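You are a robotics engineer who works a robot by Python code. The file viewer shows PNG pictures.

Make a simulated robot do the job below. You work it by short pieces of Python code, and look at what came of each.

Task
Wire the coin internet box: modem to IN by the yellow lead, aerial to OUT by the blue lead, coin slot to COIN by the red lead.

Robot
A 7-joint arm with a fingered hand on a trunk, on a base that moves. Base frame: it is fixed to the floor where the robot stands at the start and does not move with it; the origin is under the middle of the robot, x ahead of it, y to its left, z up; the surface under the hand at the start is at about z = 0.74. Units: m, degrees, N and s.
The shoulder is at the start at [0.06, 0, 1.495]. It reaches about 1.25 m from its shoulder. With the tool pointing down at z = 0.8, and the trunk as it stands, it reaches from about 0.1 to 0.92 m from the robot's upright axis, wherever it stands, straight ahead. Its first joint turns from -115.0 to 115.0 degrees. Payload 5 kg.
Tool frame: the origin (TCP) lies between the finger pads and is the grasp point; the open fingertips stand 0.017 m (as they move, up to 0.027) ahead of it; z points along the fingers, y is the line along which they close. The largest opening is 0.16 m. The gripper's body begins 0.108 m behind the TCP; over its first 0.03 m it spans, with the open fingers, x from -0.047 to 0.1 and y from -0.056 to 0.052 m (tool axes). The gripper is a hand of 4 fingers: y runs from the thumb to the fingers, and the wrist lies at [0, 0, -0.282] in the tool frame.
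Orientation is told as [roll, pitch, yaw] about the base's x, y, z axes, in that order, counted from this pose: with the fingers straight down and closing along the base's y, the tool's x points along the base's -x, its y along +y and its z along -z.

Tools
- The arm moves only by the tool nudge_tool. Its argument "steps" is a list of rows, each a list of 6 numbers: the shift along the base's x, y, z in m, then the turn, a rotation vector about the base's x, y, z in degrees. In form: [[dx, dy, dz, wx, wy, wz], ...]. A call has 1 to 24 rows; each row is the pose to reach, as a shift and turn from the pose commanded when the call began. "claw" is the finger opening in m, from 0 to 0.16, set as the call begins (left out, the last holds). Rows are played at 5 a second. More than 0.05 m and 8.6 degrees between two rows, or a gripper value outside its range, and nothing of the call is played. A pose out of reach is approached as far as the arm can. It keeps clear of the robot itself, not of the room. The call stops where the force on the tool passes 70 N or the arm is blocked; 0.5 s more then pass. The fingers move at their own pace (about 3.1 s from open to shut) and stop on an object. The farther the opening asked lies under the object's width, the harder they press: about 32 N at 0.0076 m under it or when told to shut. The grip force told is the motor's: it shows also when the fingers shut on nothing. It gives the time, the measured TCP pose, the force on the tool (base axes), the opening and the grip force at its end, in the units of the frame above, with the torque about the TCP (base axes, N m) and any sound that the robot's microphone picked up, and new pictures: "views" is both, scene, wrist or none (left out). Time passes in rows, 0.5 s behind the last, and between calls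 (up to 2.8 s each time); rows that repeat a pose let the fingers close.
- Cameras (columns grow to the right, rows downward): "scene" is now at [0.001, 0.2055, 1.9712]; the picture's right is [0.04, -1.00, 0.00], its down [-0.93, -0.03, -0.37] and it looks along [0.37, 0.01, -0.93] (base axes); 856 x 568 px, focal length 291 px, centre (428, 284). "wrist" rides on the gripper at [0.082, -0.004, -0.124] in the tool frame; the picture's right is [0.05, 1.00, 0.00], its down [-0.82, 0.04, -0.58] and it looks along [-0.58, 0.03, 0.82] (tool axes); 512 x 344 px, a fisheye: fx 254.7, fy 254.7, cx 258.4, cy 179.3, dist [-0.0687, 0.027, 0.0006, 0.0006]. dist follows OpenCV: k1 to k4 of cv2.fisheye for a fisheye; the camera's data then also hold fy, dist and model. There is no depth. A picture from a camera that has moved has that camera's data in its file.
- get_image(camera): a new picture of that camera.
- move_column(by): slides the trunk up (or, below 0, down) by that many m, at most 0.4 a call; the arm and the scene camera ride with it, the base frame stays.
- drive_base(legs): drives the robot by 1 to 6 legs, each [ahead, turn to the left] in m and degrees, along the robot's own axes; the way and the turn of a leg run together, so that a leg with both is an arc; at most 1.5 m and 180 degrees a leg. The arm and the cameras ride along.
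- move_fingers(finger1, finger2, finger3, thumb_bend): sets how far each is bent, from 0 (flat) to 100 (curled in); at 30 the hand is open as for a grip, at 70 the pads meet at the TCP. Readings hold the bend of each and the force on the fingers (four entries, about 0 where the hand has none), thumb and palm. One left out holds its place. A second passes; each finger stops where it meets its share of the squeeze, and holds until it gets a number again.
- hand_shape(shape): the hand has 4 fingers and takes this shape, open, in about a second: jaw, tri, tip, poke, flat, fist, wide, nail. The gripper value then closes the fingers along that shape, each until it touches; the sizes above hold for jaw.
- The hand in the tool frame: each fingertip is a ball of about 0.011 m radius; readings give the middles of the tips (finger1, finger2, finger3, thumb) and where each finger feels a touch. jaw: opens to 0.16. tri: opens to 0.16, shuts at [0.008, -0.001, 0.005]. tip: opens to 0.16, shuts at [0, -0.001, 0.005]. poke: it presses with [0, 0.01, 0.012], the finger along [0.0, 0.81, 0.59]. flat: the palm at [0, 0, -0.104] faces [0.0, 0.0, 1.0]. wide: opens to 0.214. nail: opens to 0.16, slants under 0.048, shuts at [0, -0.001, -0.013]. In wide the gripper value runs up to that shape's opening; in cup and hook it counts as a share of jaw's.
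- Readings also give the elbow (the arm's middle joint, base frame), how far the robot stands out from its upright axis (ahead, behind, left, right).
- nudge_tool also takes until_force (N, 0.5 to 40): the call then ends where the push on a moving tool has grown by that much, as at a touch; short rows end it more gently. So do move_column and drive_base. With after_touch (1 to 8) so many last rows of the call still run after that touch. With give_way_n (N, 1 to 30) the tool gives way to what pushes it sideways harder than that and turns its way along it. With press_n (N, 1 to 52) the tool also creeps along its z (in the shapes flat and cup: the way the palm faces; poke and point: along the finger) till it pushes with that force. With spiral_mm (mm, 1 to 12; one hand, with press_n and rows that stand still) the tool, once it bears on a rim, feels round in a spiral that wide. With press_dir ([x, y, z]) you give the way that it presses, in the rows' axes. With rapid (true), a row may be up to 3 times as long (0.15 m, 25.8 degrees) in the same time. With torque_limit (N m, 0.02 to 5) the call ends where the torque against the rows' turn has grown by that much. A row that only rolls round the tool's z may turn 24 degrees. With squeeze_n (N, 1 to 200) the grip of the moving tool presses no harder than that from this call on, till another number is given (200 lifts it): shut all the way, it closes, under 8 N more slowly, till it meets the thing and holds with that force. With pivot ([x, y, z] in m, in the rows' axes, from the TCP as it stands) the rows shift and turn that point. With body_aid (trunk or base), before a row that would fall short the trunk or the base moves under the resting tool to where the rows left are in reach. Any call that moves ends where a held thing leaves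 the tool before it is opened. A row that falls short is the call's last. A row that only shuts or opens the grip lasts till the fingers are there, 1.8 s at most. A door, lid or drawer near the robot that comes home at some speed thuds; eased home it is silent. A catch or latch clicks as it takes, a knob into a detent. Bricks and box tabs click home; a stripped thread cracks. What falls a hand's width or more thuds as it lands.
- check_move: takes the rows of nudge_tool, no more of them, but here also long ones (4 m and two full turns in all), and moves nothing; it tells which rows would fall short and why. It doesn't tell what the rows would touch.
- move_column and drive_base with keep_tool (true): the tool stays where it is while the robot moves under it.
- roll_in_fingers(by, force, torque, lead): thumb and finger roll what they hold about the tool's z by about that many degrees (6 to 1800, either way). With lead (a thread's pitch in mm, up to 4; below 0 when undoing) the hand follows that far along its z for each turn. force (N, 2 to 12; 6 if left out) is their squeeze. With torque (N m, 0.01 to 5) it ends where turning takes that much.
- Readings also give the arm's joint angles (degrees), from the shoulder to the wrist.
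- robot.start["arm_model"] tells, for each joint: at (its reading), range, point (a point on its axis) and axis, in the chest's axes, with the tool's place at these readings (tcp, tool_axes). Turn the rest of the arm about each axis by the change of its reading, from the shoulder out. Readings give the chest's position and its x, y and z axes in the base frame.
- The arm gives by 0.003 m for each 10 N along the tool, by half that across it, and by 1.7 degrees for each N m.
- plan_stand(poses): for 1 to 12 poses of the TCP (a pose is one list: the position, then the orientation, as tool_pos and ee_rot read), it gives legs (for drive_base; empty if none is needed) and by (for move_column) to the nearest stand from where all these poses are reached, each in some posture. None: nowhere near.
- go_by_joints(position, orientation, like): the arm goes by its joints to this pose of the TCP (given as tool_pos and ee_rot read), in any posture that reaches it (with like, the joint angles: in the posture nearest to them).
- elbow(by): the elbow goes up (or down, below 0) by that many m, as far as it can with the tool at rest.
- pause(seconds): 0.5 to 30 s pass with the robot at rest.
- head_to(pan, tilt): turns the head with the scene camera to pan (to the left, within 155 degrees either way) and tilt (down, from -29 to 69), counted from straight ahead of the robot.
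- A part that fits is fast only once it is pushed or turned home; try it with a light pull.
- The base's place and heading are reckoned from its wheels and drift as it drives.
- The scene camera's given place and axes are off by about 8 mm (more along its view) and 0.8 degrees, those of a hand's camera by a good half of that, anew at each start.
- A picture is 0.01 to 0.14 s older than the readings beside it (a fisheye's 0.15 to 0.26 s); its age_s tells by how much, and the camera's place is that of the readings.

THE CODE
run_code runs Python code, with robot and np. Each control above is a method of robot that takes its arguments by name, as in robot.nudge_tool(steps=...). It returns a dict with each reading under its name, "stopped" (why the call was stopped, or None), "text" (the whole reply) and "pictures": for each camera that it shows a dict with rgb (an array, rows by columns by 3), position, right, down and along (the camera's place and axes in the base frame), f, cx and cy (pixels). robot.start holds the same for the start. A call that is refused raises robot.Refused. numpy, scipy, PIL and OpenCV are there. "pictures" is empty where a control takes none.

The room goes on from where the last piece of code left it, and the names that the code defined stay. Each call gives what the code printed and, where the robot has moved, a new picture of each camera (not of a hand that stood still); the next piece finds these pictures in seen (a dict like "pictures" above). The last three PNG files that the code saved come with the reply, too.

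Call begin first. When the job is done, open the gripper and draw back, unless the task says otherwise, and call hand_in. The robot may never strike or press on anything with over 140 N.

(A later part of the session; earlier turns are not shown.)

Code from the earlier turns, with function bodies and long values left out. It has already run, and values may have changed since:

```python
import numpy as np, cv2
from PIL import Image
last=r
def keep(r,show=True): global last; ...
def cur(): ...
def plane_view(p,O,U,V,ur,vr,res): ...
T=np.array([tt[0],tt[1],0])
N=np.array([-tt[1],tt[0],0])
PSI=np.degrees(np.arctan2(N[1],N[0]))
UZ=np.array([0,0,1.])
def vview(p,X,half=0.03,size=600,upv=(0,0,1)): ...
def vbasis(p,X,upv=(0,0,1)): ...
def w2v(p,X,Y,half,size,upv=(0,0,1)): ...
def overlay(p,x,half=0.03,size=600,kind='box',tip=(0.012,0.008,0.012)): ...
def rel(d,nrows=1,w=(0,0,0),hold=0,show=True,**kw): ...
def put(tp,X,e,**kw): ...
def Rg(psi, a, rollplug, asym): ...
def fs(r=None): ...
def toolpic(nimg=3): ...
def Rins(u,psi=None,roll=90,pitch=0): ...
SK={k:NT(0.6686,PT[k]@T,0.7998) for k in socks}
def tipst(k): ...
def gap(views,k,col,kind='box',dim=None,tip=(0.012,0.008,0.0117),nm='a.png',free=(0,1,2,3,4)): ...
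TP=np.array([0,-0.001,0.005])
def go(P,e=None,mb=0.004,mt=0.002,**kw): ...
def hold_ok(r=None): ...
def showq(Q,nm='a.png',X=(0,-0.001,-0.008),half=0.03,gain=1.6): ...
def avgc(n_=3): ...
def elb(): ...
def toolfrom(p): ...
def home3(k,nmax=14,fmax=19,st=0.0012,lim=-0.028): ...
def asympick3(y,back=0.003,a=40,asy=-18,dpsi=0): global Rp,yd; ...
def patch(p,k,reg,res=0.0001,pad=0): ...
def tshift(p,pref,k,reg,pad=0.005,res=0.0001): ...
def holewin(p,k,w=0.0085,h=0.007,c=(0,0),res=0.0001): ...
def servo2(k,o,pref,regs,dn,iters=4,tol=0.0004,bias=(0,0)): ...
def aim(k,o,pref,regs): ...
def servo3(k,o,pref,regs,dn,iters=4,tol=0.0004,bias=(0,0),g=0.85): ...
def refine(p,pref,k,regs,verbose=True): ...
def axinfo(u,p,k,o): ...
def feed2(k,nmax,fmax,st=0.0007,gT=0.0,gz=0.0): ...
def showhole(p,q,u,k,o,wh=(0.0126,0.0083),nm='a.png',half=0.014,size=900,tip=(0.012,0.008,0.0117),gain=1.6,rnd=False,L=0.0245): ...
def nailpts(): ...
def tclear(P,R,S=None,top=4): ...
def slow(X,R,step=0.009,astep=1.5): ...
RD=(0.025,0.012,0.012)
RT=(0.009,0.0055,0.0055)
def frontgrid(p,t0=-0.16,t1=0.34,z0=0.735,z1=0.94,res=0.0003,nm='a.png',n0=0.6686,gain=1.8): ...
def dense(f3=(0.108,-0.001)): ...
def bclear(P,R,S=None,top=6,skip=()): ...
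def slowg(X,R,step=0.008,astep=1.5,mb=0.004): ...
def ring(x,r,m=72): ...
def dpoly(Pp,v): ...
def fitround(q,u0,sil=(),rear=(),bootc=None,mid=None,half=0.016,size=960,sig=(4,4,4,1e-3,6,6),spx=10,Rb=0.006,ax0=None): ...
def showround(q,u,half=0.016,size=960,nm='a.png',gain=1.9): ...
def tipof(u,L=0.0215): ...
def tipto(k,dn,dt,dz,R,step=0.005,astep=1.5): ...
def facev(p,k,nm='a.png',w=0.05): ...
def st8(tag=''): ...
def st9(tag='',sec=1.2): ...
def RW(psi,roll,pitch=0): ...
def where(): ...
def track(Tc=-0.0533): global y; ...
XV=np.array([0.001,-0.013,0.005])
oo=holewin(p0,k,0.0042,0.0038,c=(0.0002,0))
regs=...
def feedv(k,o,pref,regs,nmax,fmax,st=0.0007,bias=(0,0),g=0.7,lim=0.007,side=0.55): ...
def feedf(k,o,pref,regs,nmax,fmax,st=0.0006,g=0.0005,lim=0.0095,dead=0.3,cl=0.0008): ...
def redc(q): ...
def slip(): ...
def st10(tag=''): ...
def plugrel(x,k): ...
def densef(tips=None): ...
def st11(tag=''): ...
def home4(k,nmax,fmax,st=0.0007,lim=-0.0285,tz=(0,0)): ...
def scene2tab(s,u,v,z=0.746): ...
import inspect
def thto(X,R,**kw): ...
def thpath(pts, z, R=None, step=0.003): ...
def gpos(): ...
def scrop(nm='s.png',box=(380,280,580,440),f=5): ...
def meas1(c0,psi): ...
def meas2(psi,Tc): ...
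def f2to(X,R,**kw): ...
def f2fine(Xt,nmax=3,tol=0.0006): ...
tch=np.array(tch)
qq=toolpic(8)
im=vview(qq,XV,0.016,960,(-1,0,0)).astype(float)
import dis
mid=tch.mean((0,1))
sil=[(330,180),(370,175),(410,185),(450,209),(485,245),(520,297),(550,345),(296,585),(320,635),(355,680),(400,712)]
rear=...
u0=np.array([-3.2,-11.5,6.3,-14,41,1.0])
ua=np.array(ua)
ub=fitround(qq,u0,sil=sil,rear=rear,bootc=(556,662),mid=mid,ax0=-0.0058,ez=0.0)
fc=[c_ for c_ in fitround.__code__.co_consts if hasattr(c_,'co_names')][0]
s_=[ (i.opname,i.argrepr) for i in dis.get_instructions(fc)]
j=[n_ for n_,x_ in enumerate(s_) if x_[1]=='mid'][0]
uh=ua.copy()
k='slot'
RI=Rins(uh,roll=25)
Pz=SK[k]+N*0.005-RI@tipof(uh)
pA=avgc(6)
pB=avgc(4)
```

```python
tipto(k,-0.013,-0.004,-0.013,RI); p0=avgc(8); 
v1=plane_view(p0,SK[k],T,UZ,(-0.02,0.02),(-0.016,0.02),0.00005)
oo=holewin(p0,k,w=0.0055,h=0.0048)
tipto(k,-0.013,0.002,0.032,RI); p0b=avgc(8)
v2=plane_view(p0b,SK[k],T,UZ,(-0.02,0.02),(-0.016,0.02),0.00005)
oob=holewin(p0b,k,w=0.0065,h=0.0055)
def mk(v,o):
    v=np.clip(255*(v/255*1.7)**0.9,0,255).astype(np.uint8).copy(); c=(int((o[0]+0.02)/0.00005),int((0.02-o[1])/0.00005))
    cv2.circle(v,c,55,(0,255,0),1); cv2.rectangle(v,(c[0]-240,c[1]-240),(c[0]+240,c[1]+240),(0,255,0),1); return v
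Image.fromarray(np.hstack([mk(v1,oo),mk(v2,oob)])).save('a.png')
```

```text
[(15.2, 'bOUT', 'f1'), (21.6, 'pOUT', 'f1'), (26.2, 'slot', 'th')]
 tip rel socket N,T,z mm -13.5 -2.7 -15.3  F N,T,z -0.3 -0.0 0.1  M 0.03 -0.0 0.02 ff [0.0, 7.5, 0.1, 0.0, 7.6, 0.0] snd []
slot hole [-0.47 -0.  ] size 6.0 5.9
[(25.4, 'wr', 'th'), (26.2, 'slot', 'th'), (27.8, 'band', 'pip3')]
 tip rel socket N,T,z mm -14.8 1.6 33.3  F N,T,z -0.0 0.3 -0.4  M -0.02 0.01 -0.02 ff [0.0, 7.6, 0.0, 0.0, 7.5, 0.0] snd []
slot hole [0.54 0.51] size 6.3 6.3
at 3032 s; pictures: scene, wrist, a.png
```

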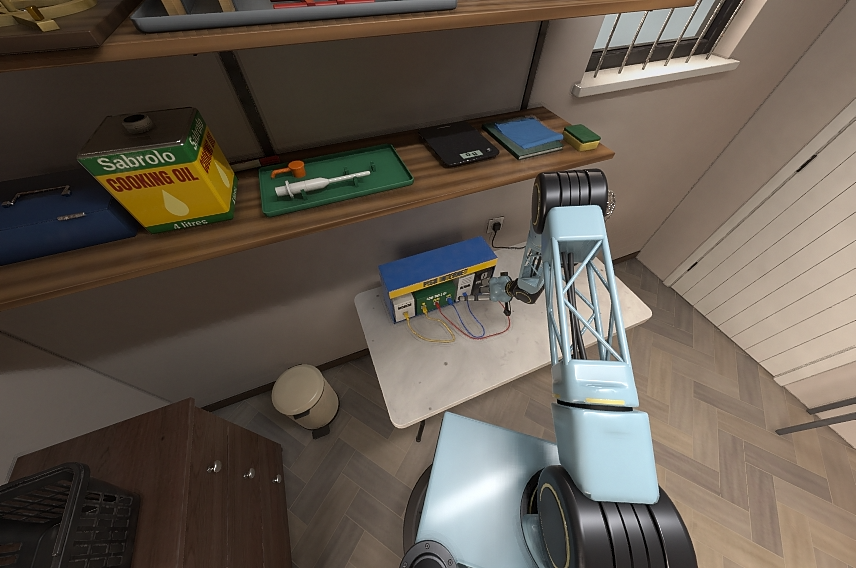

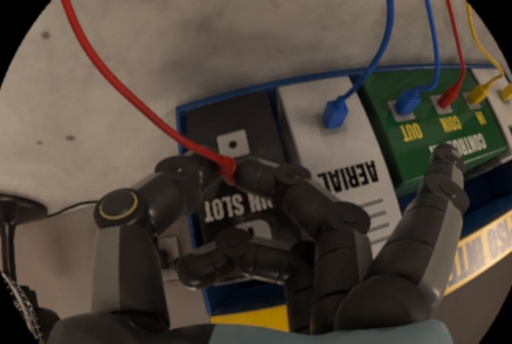

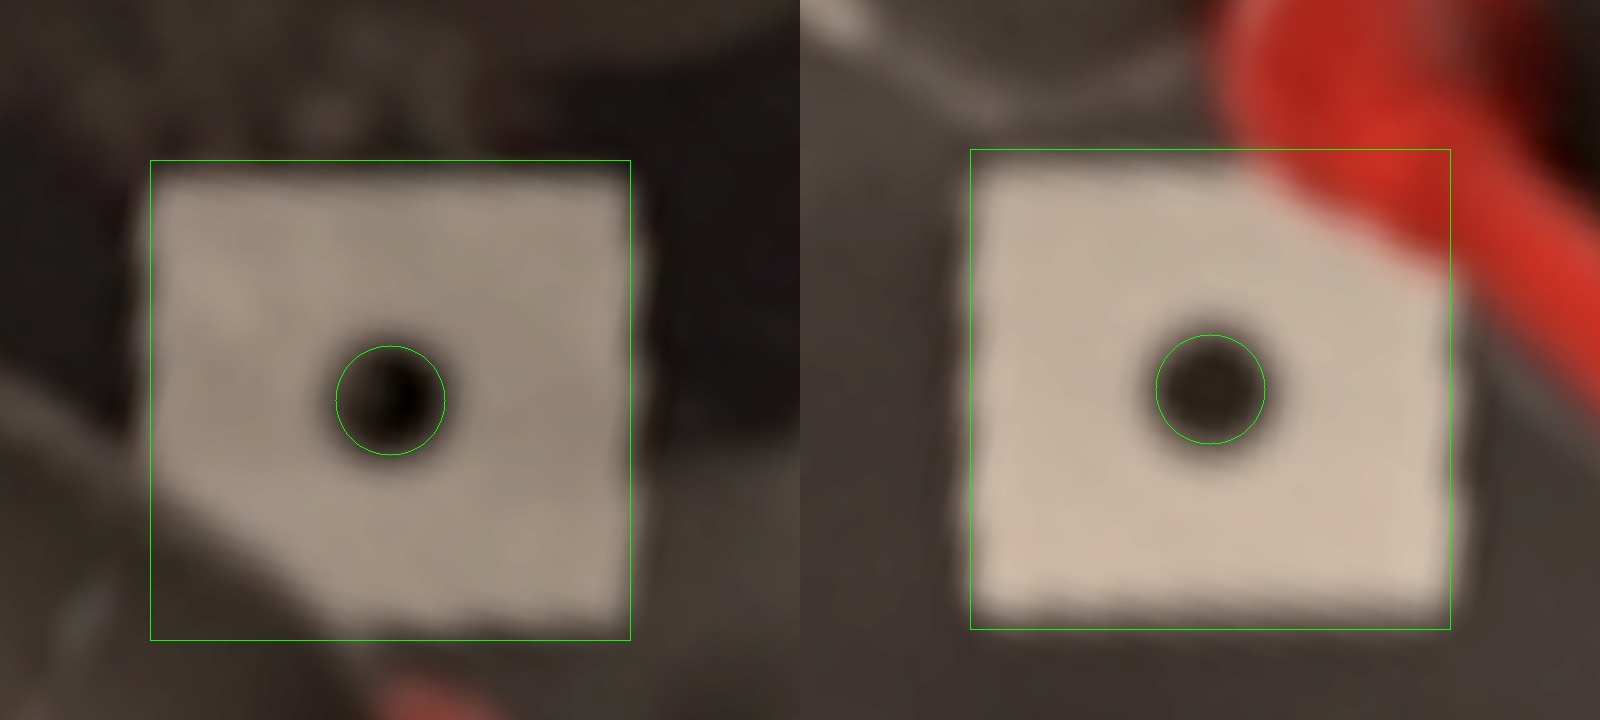

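```python
regs=[(0.005,0.016,0.0065,0.016),(0.003,0.015,0.0075,0.015),(0.007,0.0155,0.005,0.015)]
tipto(k,-0.012,0.0,0.010,RI); tipto(k,-0.008,0.0,0.0,RI,step=0.002)
m,p=servo3(k,oo,p0,regs,0.005,iters=5,tol=0.0003)
axinfo(uh,p,k,oo); tipst(k); facev(p,k,'a.png')
ref_m=redc(toolpic(3))
```

```text
[(25.2, 'slot', 'th'), (25.8, 'wr', 'thumb d'), (28.8, 'aer', 'pip3')]
 tip rel socket N,T,z mm -11.8 -0.4 9.6  F N,T,z 0.2 0.1 -0.2  M -0.0 0.02 -0.06 ff [0.0, 7.4, 0.0, 0.0, 7.6, 0.0] snd []
[(21.2, 'slot', 'th'), (22.4, 'wr', 'thumb d'), (23.8, 'bOUT', 'f1')]
 tip rel socket N,T,z mm -7.9 0.4 0.8  F N,T,z -0.1 -0.2 -0.3  M 0.01 -0.04 0.04 ff [0.0, 7.4, 0.0, 0.0, 7.7, 0.0] snd []
   refine [0.99, 0.99, 0.99] d [ 0.06 -0.15  0.12  0.   -0.07 -0.09] rms px 0.04
   miss N,T,z mm [-7.45  0.31  1.32]
   refine [0.99, 0.99, 0.99] d [-0.03  0.09  0.56  0.12 -0.26  0.04] rms px 0.13
   miss N,T,z mm [-4.98 -0.11 -0.25]
tip [-4.98 -0.11 -0.25] axis yaw(+T),pitch(+up) -0.1 0.0 y axis T,z -0.906 0.423
 tip rel socket N,T,z mm -5.1 -1.2 -1.5  F N,T,z -0.3 -0.1 -0.2  M 0.01 -0.02 0.0 ff [0.0, 7.5, 0.0, 0.0, 7.6, 0.0] snd []
at 3038 s; pictures: scene, wrist, a.png
```

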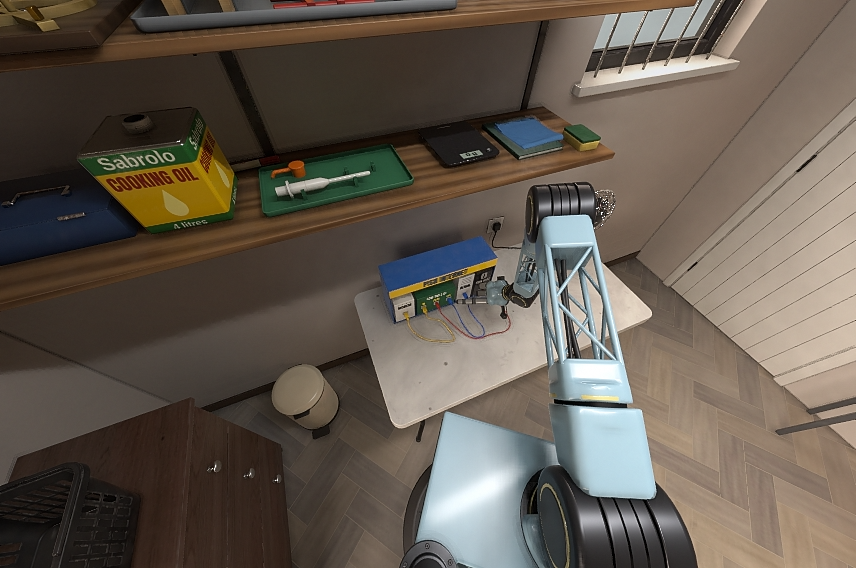

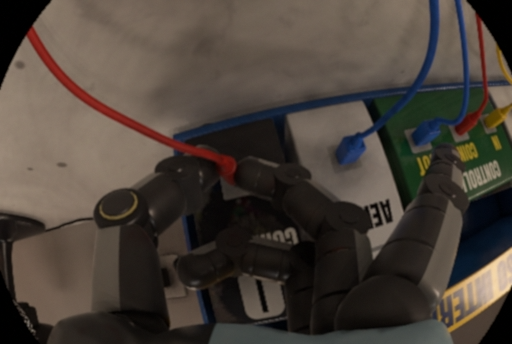

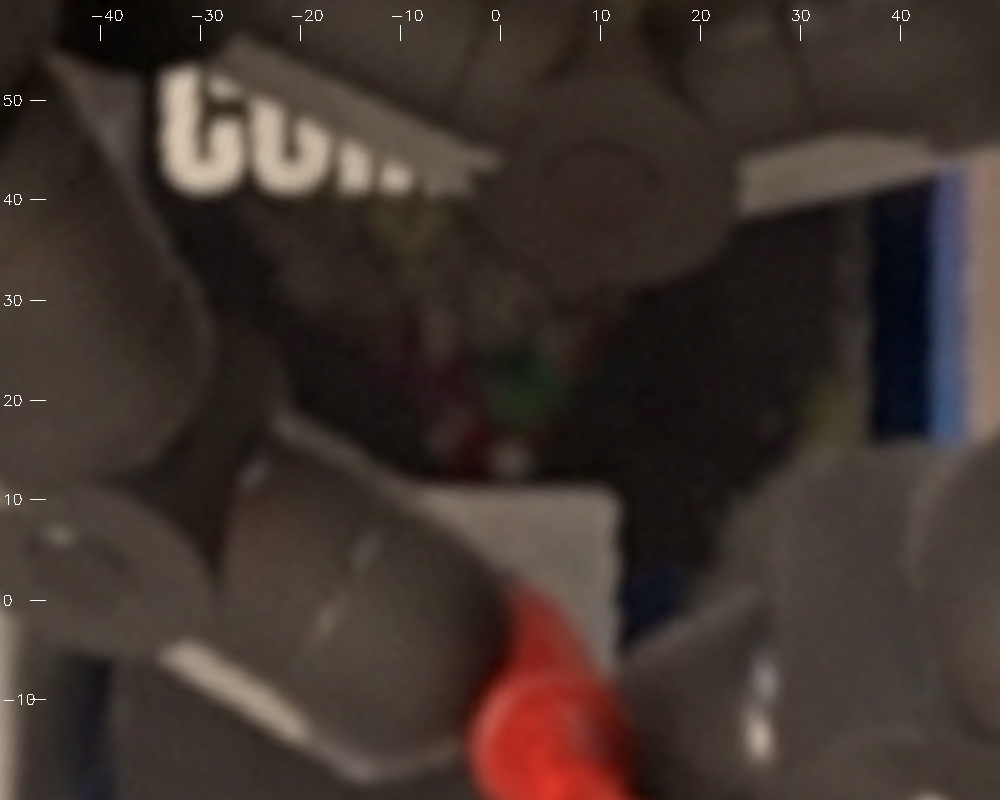

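```python
m,p,F=feedv(k,oo,p0,regs,16,1.5,st=0.0007,lim=0.005)
print('slip',slip()); fs()
```

```text
miss [-4.99 -0.13 -0.25] read N -5.2 F N,T,z -0.1 0.1 -0.2 ff [0.0, 7.6, 0.0, 0.0, 7.7, 0.0] []
miss [-4.81  0.05  0.75] read N -4.6 F N,T,z 0.3 0.1 -0.3 ff [0.1, 7.5, 0.0, 0.0, 7.6, 0.0] []
miss [-4.46  0.03  0.25] read N -3.7 F N,T,z 0.0 -0.2 -0.2 ff [0.0, 7.5, 0.1, 0.0, 7.6, 0.0] []
miss [-2.43  0.42 -0.29] read N -2.7 F N,T,z 0.4 0.2 -0.2 ff [0.0, 7.6, 0.0, 0.1, 7.6, 0.0] []
miss [-2.74 -0.63 -0.25] read N -2.3 F N,T,z -0.2 0.3 -0.1 ff [0.0, 7.5, 0.0, 0.1, 7.5, 0.0] []
miss [-1.61 -0.34  0.52] read N -1.9 F N,T,z -0.2 0.3 0.1 ff [0.0, 7.6, 0.0, 0.0, 7.5, 0.0] []
miss [-0.13 -0.02  0.2 ] read N -0.5 F N,T,z 0.3 -0.0 -0.1 ff [0.0, 7.5, 0.0, 0.0, 7.6, 0.0] []
miss [ 0.09 -0.   -0.07] read N -0.4 F N,T,z -0.2 0.1 -0.4 ff [0.1, 7.5, 0.0, 0.0, 7.6, 0.0] []
miss [ 0.37  0.11 -0.13] read N 1.5 F N,T,z 0.4 -0.2 -0.2 ff [0.0, 7.5, 0.0, 0.0, 7.6, 0.0] []
miss [ 0.37  0.11 -0.13] read N 1.5 F N,T,z 0.0 0.1 0.1 ff [0.0, 7.4, 0.0, 0.0, 7.6, 0.0] []
miss [ 2.11 -0.03  0.16] read N 1.8 F N,T,z -0.7 0.4 -0.5 ff [0.1, 7.4, 0.1, 0.1, 7.8, 0.0] []
miss [ 2.12 -0.11  0.16] read N 1.8 F N,T,z -0.7 0.1 -0.1 ff [0.0, 7.5, 0.0, 0.0, 7.8, 0.0] []
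miss [2.2  0.32 0.22] read N 2.9 F N,T,z -2.0 -0.2 -0.1 ff [0.1, 7.9, 0.0, 0.0, 7.9, 0.0] []
slip [ 0.  -0.1]
 bend [0.0, 74.0, 100.0, 65.0] ff [0.1, 7.9, 0.0, 0.0, 7.9, 0.0] f2 [ 0.0008  0.0018 -0.0025] th [ 0.     -0.0268  0.0055] dist 0.0297 ang -15.6 touch [None, [0.001, -0.0049, 0.0014], None, [0.0001, -0.0169, 0.0032]] gf 8.1 F [-2.1, -0.9, 0.0]
at 3057 s; pictures: scene, wrist
```

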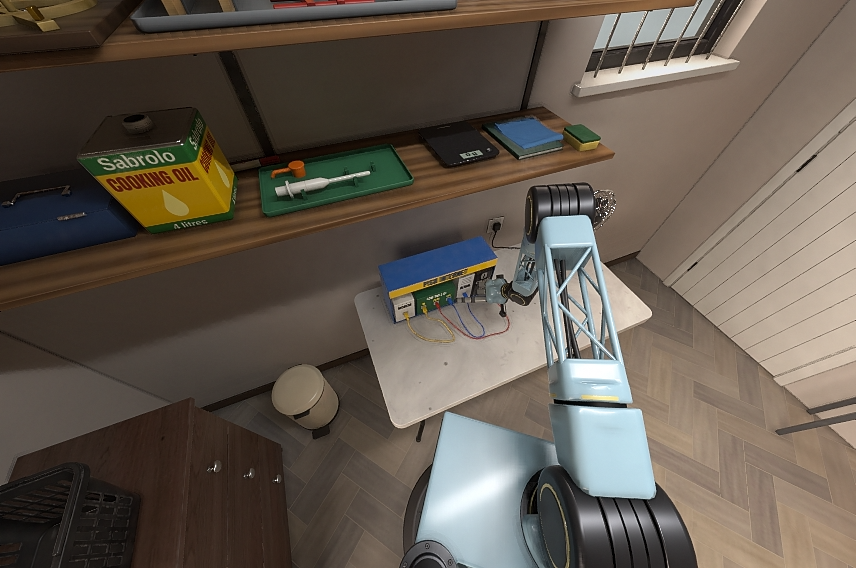

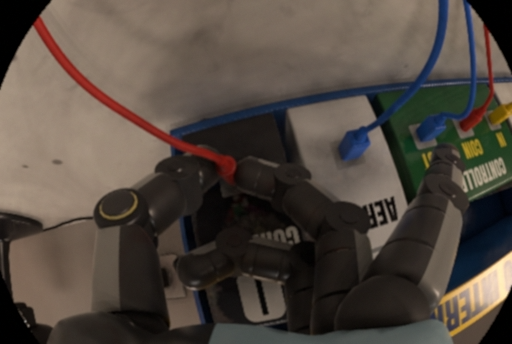

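```python
for i in range(7):
    e=np.clip(m[1:],-0.0005,0.0005)*0.6 if np.all(np.isfinite(m)) else np.zeros(2)
    r=rel(N*0.0006-T*e[0]-UZ*e[1],1,hold=2,show=False)
    if 'heard' in r['text']: print('HEARD',[l for l in r['text'].split('\n') if 'heard' in l])
    m,F=st10()
    ff=last['finger forces']
    if -F@N>5.5 or not hold_ok() or max(ff[0],ff[2])>0.6 or np.hypot(F@T,F[2])>1.5 or np.abs(slip()).max()>0.6: break
fs(); showq([toolpic(2)],X=(0,-0.013,0.004),half=0.025,gain=2.2)
```

```text
miss [ 3.07 -0.21 -0.09] read N 2.9 F N,T,z -2.8 0.2 -0.2 ff [0.1, 7.8, 0.0, 0.1, 8.2, 0.1] slip [0. 0.] []
 miss [ 3.31  0.37 -0.15] read N 3.1 F N,T,z -3.0 -0.2 0.1 ff [0.1, 8.1, 0.0, 0.2, 7.9, 0.1] slip [0.4 0. ] []
 miss [ 3.64 -0.1  -0.28] read N 3.5 F N,T,z -3.2 0.5 0.2 ff [0.0, 8.1, 0.0, 0.0, 8.2, 0.0] slip [0.3 0.1] []
 miss [ 4.53  0.05 -0.47] read N 5.3 F N,T,z -4.7 0.4 -0.3 ff [0.0, 8.3, 0.0, 0.0, 8.4, 0.0] slip [0.3 0.1] []
 miss [ 4.11 -0.07  0.48] read N 6.9 F N,T,z -4.1 0.5 -0.7 ff [0.0, 7.9, 0.0, 0.0, 8.7, 0.1] slip [ 0.3 -0.3] []
 miss [5.28 0.21 0.17] read N 6.3 F N,T,z -5.0 0.2 -0.2 ff [0.1, 8.2, 0.0, 0.1, 8.5, 0.0] slip [ 0.4 -0.2] []
 miss [5.68 0.5  0.09] read N 6.6 F N,T,z -5.8 -0.1 -0.1 ff [0.1, 8.5, 0.0, 0.0, 8.6, 0.0] slip [ 0.9 -0.2] []
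 bend [0.0, 75.0, 100.0, 65.0] ff [0.1, 8.5, 0.0, 0.0, 8.6, 0.0] f2 [ 0.0008  0.0018 -0.0025] th [ 0.     -0.0268  0.0055] dist 0.0297 ang -15.6 touch [None, [0.0018, -0.0048, 0.0011], None, [-0.0003, -0.0173, 0.004]] gf 8.5 F [-4.5, -4.1, -0.1]
at 3069 s; pictures: scene, wrist, a.png
```

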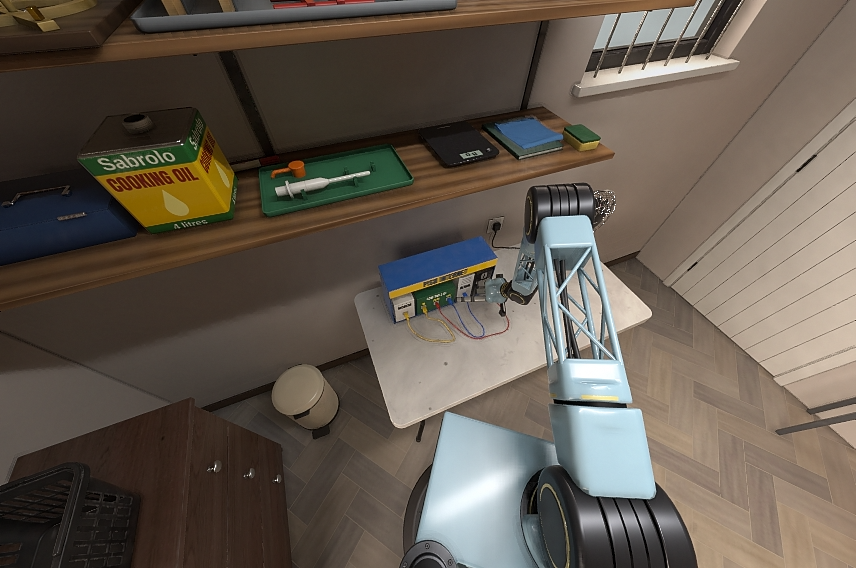

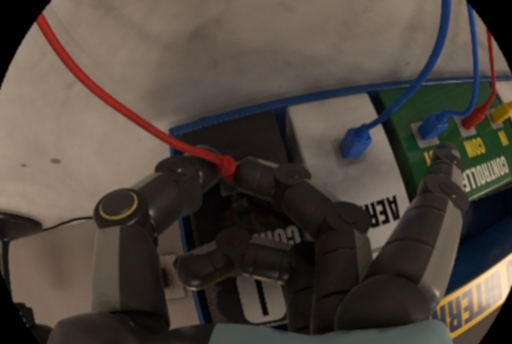

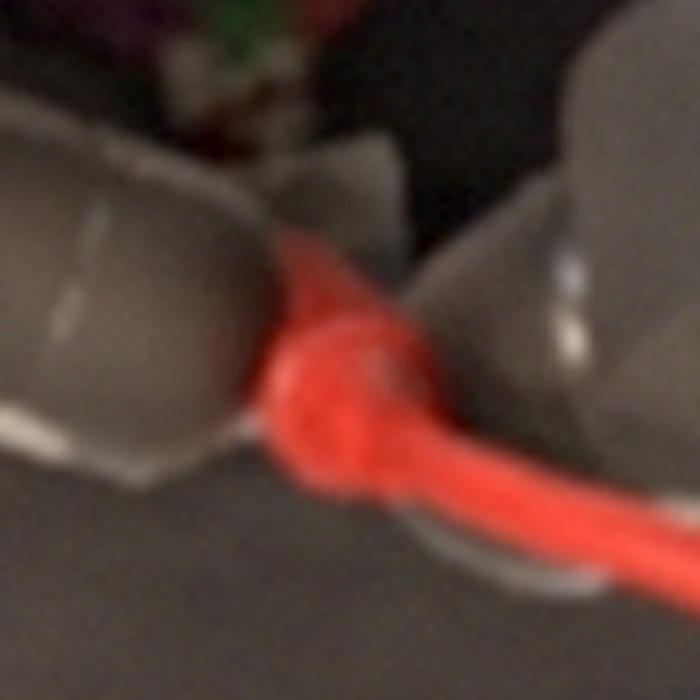

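```python
q2=toolpic(10)
def vv(q,g): 
    im=vview(q,XV,0.016,960,(-1,0,0)).astype(float); return np.clip(255*(im/255*g)**0.8,0,255).astype(np.uint8)
showround(q2,uh,gain=2.3,nm='a.png')
Image.fromarray(vv(q2,2.3)).save('b.png')
```

```text
at 3069 s; pictures: a.png, b.png
```

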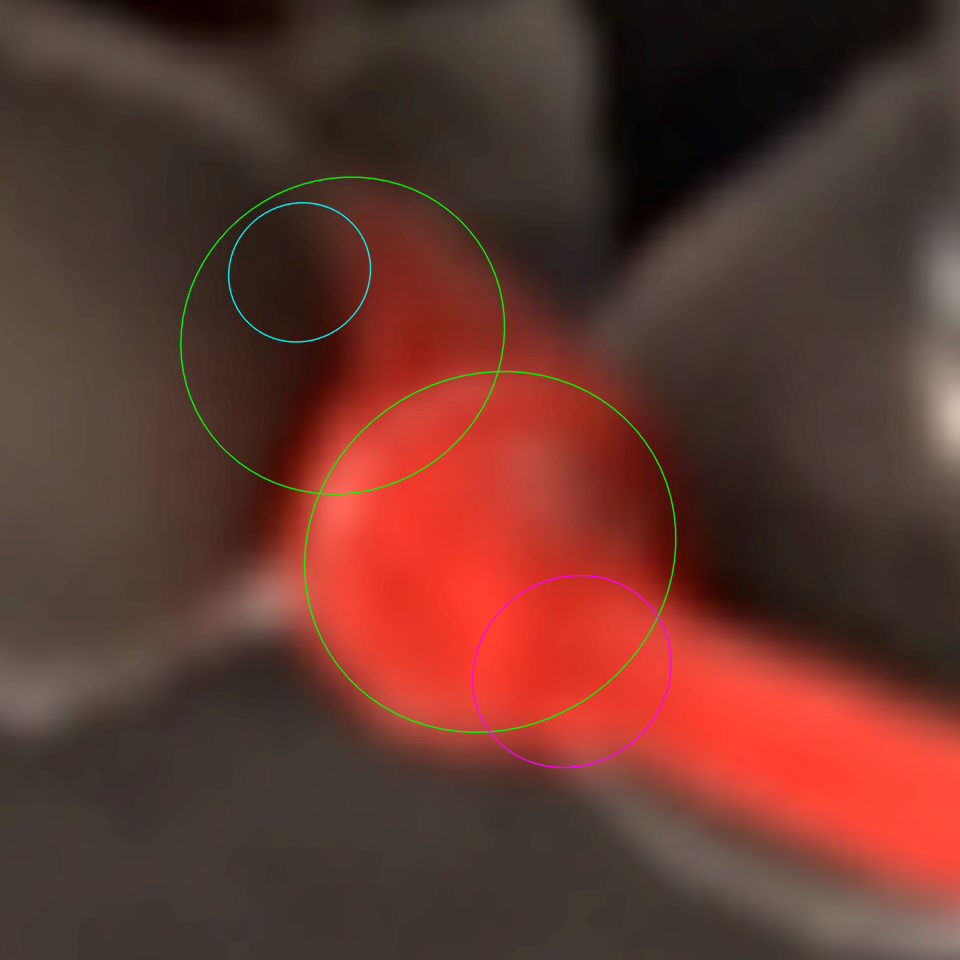

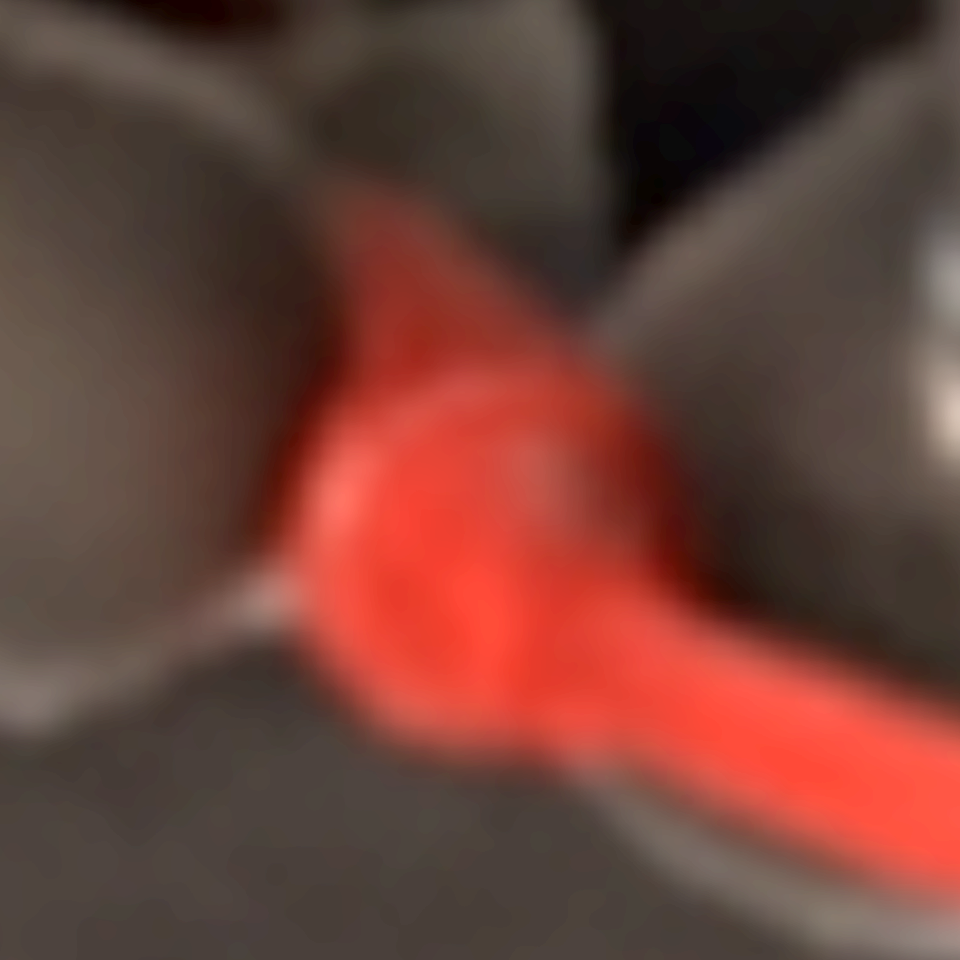

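```python
r=rel(-T*0.001,2,hold=2,show=False); m,F=st10('left')
q3=toolpic(6)
for i in range(6):
    if -F@N<0.4: break
    r=rel(-N*0.0005,1,hold=2,show=False); m,F=st10('back')
q4=toolpic(6)
showround(q3,uh,gain=2.3,nm='a.png'); a_=np.array(Image.open('a.png')); showround(q4,uh,gain=2.3,nm='a.png'); Image.fromarray(np.hstack([a_,np.array(Image.open('a.png'))])).save('a.png'); fs()
```

```text
left miss [ 6.08 -0.11 -0.18] read N 5.3 F N,T,z -5.3 0.8 -0.4 ff [0.0, 8.0, 0.0, 0.0, 9.0, 0.0] slip [0.3 0.1] []
back miss [ 6.09 -0.12 -0.22] read N 5.4 F N,T,z -5.2 0.7 -0.4 ff [0.0, 7.9, 0.0, 0.0, 9.0, 0.0] slip [0.2 0. ] []
back miss [ 6.05 -0.1  -0.25] read N 5.3 F N,T,z -4.4 0.5 -0.2 ff [0.0, 8.0, 0.0, 0.0, 8.9, 0.1] slip [0.4 0.1] []
back miss [ 5.95 -0.54 -0.32] read N 5.1 F N,T,z -2.8 1.0 -0.1 ff [0.0, 7.7, 0.1, 0.0, 8.9, 0.1] slip [0.  0.2] []
back miss [ 5.92 -0.56 -0.35] read N 5.1 F N,T,z -2.7 1.2 -0.1 ff [0.0, 7.6, 0.1, 0.0, 8.8, 0.0] slip [0.1 0.2] []
back miss [ 5.92 -0.56 -0.35] read N 5.1 F N,T,z -2.7 1.1 -0.1 ff [0.0, 7.7, 0.0, 0.0, 8.8, 0.0] slip [0.  0.2] []
back miss [ 5.04 -0.97 -0.54] read N 4.9 F N,T,z 0.7 0.8 -0.0 ff [0.1, 7.3, 0.0, 0.0, 8.2, 0.1] slip [-0.2  0.6] []
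 bend [0.0, 74.0, 100.0, 65.0] ff [0.1, 7.3, 0.0, 0.0, 8.2, 0.1] f2 [ 0.0008  0.0018 -0.0025] th [ 0.     -0.0268  0.0055] dist 0.0297 ang -15.6 touch [None, [0.0002, -0.0051, 0.0002], None, [0.0003, -0.0169, 0.0044]] gf 7.4 F [0.9, -0.6, 0.0]
at 3080 s; pictures: scene, wrist, a.png
```

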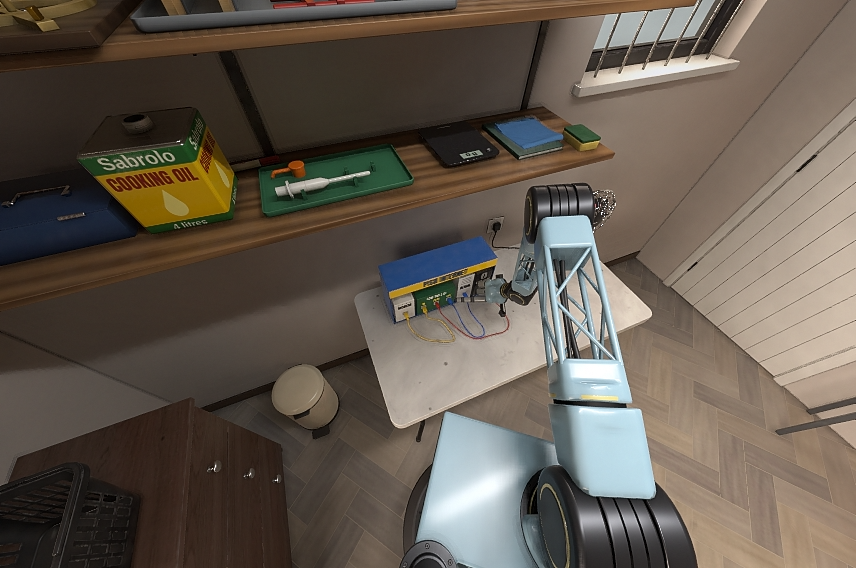

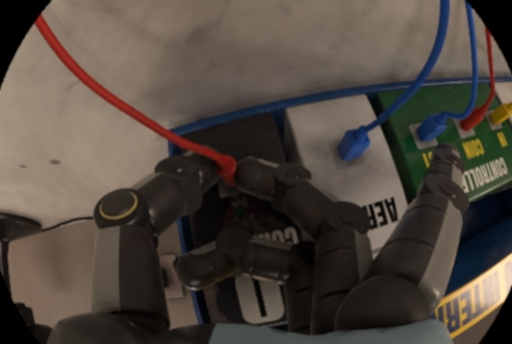

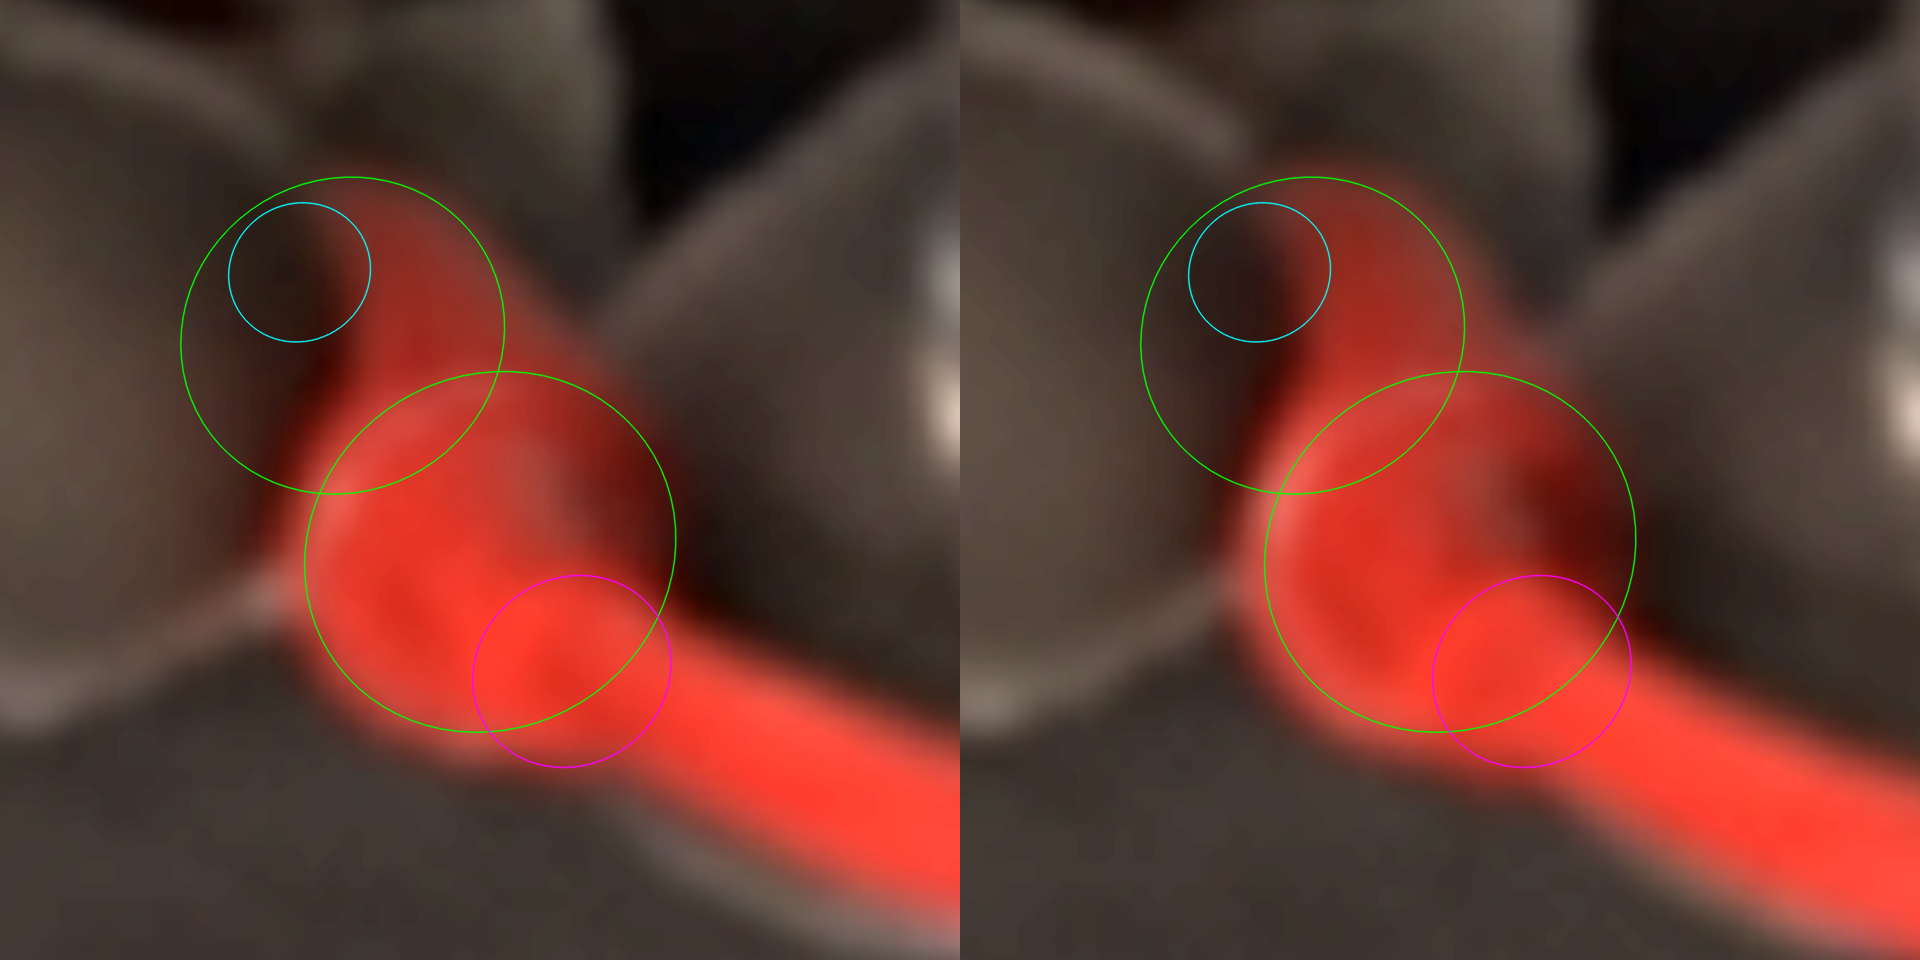

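```python
r=rel(T*0.0008+UZ*0.0004+N*0.0008,2,hold=2,show=False); m,F=st10('centre')
keep(robot.move_fingers(finger2=72.5,thumb_bend=56),False); fs()
keep(robot.pause(seconds=0.8),False); fs()
Q=[toolpic(3)]
P_,R_=cur(); up_=np.cos(np.radians(25))*UZ+np.sin(np.radians(25))*T
if max(last['finger forces'])<0.5:
    r=rel(up_*0.008-N*0.003,8,hold=2,until_force=1.5,show=False); print(r['stopped']); fs(); Q.append(toolpic(3))
    if not r['stopped']:
        r=rel(up_*0.02-N*0.010,8,hold=2,show=False); fs(); Q.append(toolpic(3))
showq(Q,X=(0.005,-0.013,0.01),half=0.035,gain=2.0)
```

```text
centre miss [ 4.49 -0.88  0.15] read N 4.9 F N,T,z -0.1 0.5 -0.7 ff [0.0, 7.1, 0.1, 0.0, 8.2, 0.0] slip [-0.1  0.6] []
 bend [0.0, 72.0, 100.0, 57.0] ff [0.0, 0.0, 0.1, 0.1, 0.0, 0.0] f2 [0.0001 0.0061 0.0027] th [ 0.0004 -0.0404  0.0052] dist 0.0466 ang -3.1 touch None gf 0.0 F [0.1, 0.1, 0.0]
 bend [0.0, 72.0, 100.0, 56.0] ff [0.0, 0.0, 0.0, 0.0, 0.1, 0.0] f2 [0.0001 0.0061 0.0027] th [ 0.0004 -0.0404  0.0052] dist 0.0466 ang -3.1 touch None gf 0.0 F [-0.6, -0.4, -0.4]
None
 bend [0.0, 72.0, 100.0, 56.0] ff [0.0, 0.1, 0.1, 0.0, 0.1, 0.1] f2 [0.0001 0.0061 0.0027] th [ 0.0004 -0.0404  0.0052] dist 0.0466 ang -3.1 touch None gf 0.1 F [-0.4, 0.1, -0.1]
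 bend [0.0, 72.0, 100.0, 56.0] ff [0.1, 0.0, 0.0, 0.0, 0.0, 0.0] f2 [0.0001 0.0061 0.0027] th [ 0.0004 -0.0404  0.0052] dist 0.0466 ang -3.1 touch None gf 0.1 F [-0.5, -0.8, -0.6]
at 3088 s; pictures: scene, wrist, a.png
```

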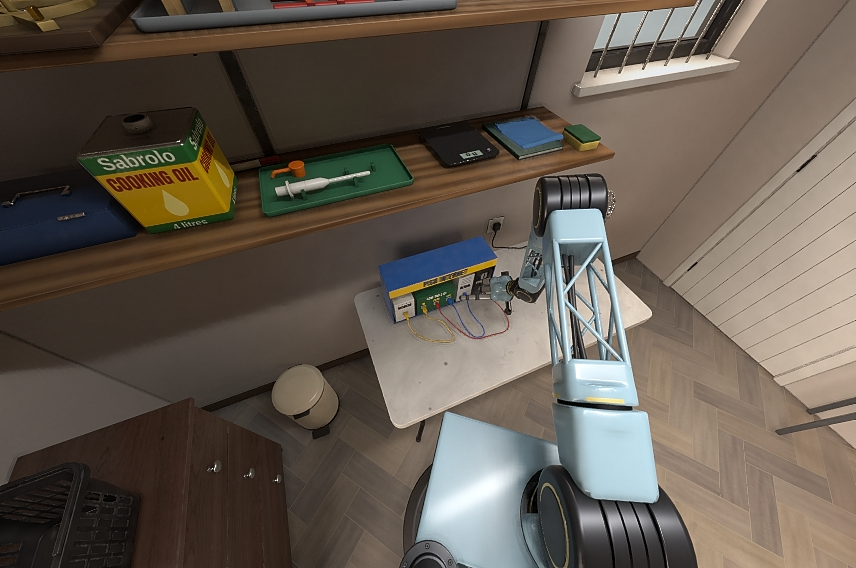

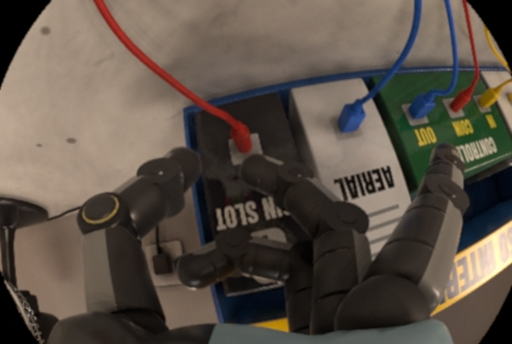

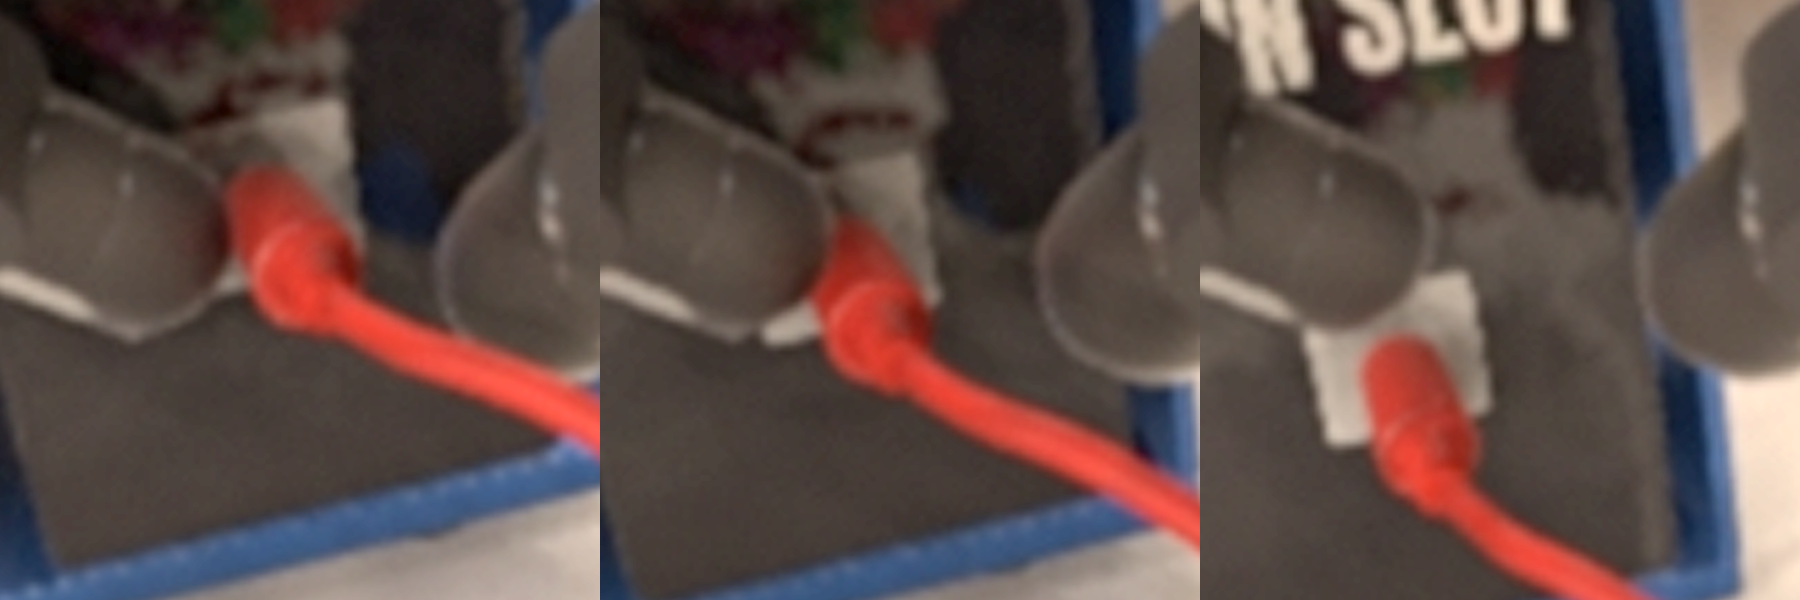

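```python
print(TP)
go(SK[k]-N*0.085+UZ*0.07+T*0.01,Rg(PSI+2,45,22,0),show=False,step=0.015)
keep(robot.hand_shape(shape='tip'),False); keep(robot.pause(seconds=2.5),False)
rel([0,0,0],1,hold=15,claw=0.020,squeeze_n=6,show=False); fs()
tipsP=np.array(last['fingertips'])
for roll in (15,20,25,30):
    for lean in (45,50):
        Rh_=Rg(PSI+2,lean,roll,0); print(roll,lean,bclear(SK[k]-N*0.030-Rh_@TP,Rh_,densef(tipsP),top=4))
V=[]
for ps,a,rl,dn,dt,dz in ((PSI,12,12,0.065,0.0,0.045),(PSI+35,25,10,0.062,0.015,0.045)):
    Rv=Rg(ps,a,rl,0); Xv=SK[k]-N*dn+T*dt+UZ*dz; print(bclear(Xv-Rv@TP,Rv,densef(),top=3))
    put(TP,Xv,Rv,show=False); keep(robot.pause(seconds=0.6),False); V.append(avgc(3))
x=gap(V,k,'red',kind='cyl',dim=RD,tip=RT,nm='a.png'); plugrel(x,k)
```

```text
[ 0.    -0.001  0.005]
 bend [2.0, 65.0, 1.0, 65.0] ff [0.1, 0.0, 0.1, 0.1, 0.1, 0.0] f2 [0.0003 0.02   0.0073] th [ 0.0003 -0.0229  0.0046] dist 0.043 ang 3.6 touch None gf 0.0 F [0.4, 0.6, -0.7]
15 45 [(14.6, 'wr', 'thumb d'), (15.8, 'aer', 'f3'), (16.8, 'slot', 'th'), (20.7, 'ctrl', 'f3')]
15 50 [(14.9, 'wr', 'thumb d'), (16.8, 'slot', 'th'), (18.8, 'aer', 'f3'), (23.5, 'ctrl', 'f3')]
20 45 [(14.8, 'wr', 'thumb d'), (15.6, 'aer', 'f3'), (16.8, 'slot', 'th'), (25.3, 'ctrl', 'f3')]
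20 50 [(15.1, 'wr', 'thumb d'), (16.8, 'slot', 'th'), (18.6, 'aer', 'f3'), (27.8, 'ctrl', 'f3')]
25 45 [(15.1, 'wr', 'thumb d'), (15.3, 'aer', 'f3'), (16.8, 'slot', 'th'), (28.4, 'floor', 'th')]
25 50 [(15.5, 'wr', 'thumb d'), (16.8, 'slot', 'th'), (18.4, 'aer', 'f3'), (28.4, 'floor', 'th')]
30 45 [(15.1, 'aer', 'f3'), (15.5, 'wr', 'thumb d'), (16.8, 'slot', 'th'), (25.3, 'band', 'f3')]
30 50 [(15.9, 'wr', 'thumb d'), (16.8, 'slot', 'th'), (18.1, 'aer', 'f3'), (26.6, 'band', 'f3')]
[(25.5, 'band', 'm3'), (29.0, 'aer', 'f3'), (37.1, 'wr', 'body')]
[(22.3, 'wr', 'thd'), (33.0, 'band', 'body'), (33.6, 'slot', 'thumb d')]
fit c [674.595  181.5445 802.3924] ypr [36.1984 -4.378  90.    ] dim [25. 12. 12.] rms 0.3407409795578492
slot shoulder N,T,z mm -11.1 0.7 3.5 yaw -1.4
centre [-23.6   0.4   2.6] shoulder [-11.1   0.7   3.5] tip [-2.2  0.9  4.2] yaw(left+) -1.4 pitch up 4.4
at 3104 s; pictures: scene, wrist, a.png
```

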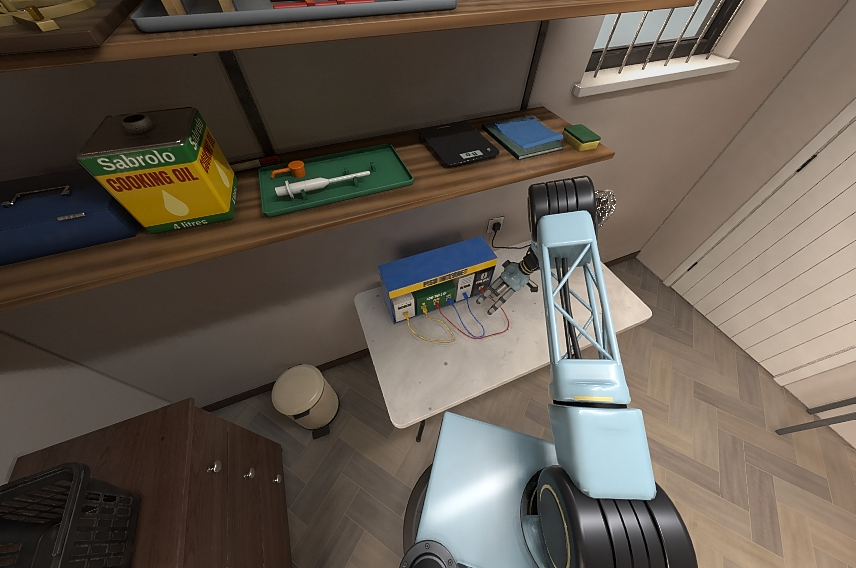

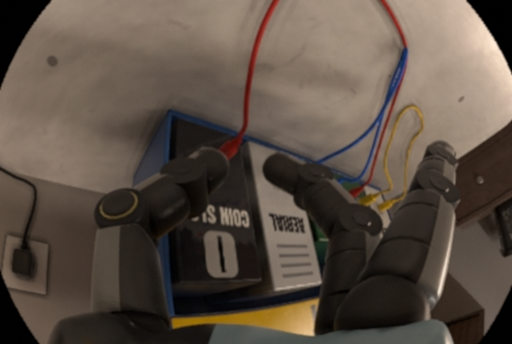

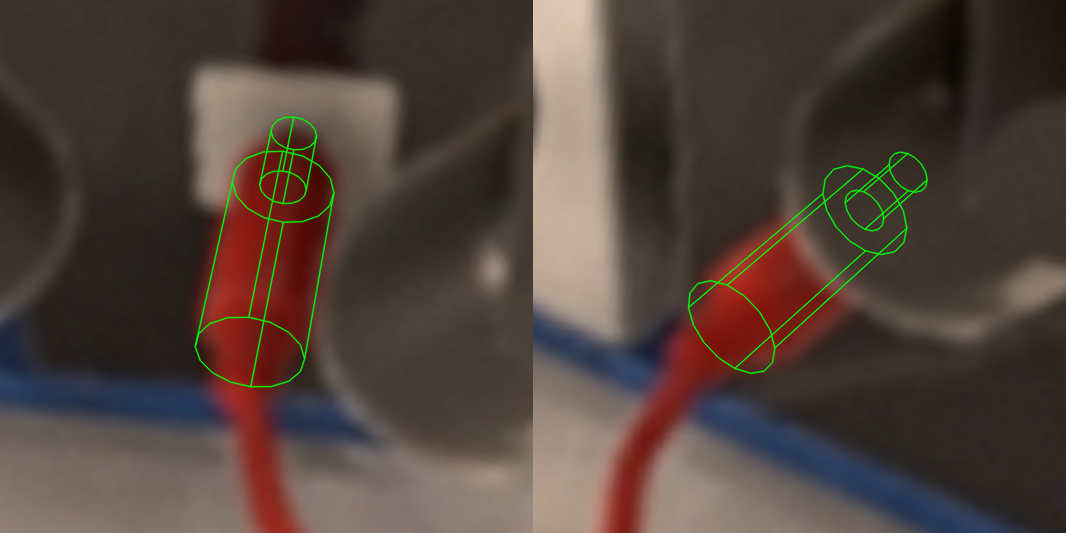

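```python
V=[]
for ps,a,rl,dn,dt,dz in ((PSI+60,40,0,0.055,-0.005,0.055),(PSI+5,25,5,0.048,0.004,0.055)):
    Rv=Rg(ps,a,rl,0); Xv=SK[k]-N*dn+T*dt+UZ*dz; bc=bclear(Xv-Rv@TP,Rv,densef(),top=3); print(bc)
    if bc[0][0]<8: continue
    put(TP,Xv,Rv,show=False,step=0.015); keep(robot.pause(seconds=0.6),False); V.append(avgc(4))
x=gap(V,k,'red',kind='cyl',dim=RD,tip=RT,nm=None); plugrel(x,k)
Image.fromarray(np.hstack([overlay(p,x,size=800,kind='cyl',tip=RT) for p in V])).save('a.png')
Image.fromarray(np.hstack([np.clip(vview(p,SK[k]-N*0.015,0.03,800)*2.0,0,255).astype(np.uint8) for p in V])).save('b.png')
```

```text
[(-0.4, 'wr', 'thumb p'), (9.8, 'slot', 'thumb p'), (15.1, 'band', 'thk')]
[(27.4, 'wr', 'thumb d'), (28.2, 'band', 'dip3'), (29.1, 'aer', 'f3')]
fit c [659.4302 167.733  821.7418] ypr [37.4121  9.5985 90.    ] dim [25. 12. 12.] rms 0.1306666615709885
slot shoulder N,T,z mm -31.7 2.1 19.9 yaw -0.2
centre [-44.    2.   21.9] shoulder [-31.7   2.1  19.9] tip [-22.8   2.1  18.4] yaw(left+) -0.2 pitch up -9.6
at 3106 s; pictures: scene, wrist, a.png, b.png
```

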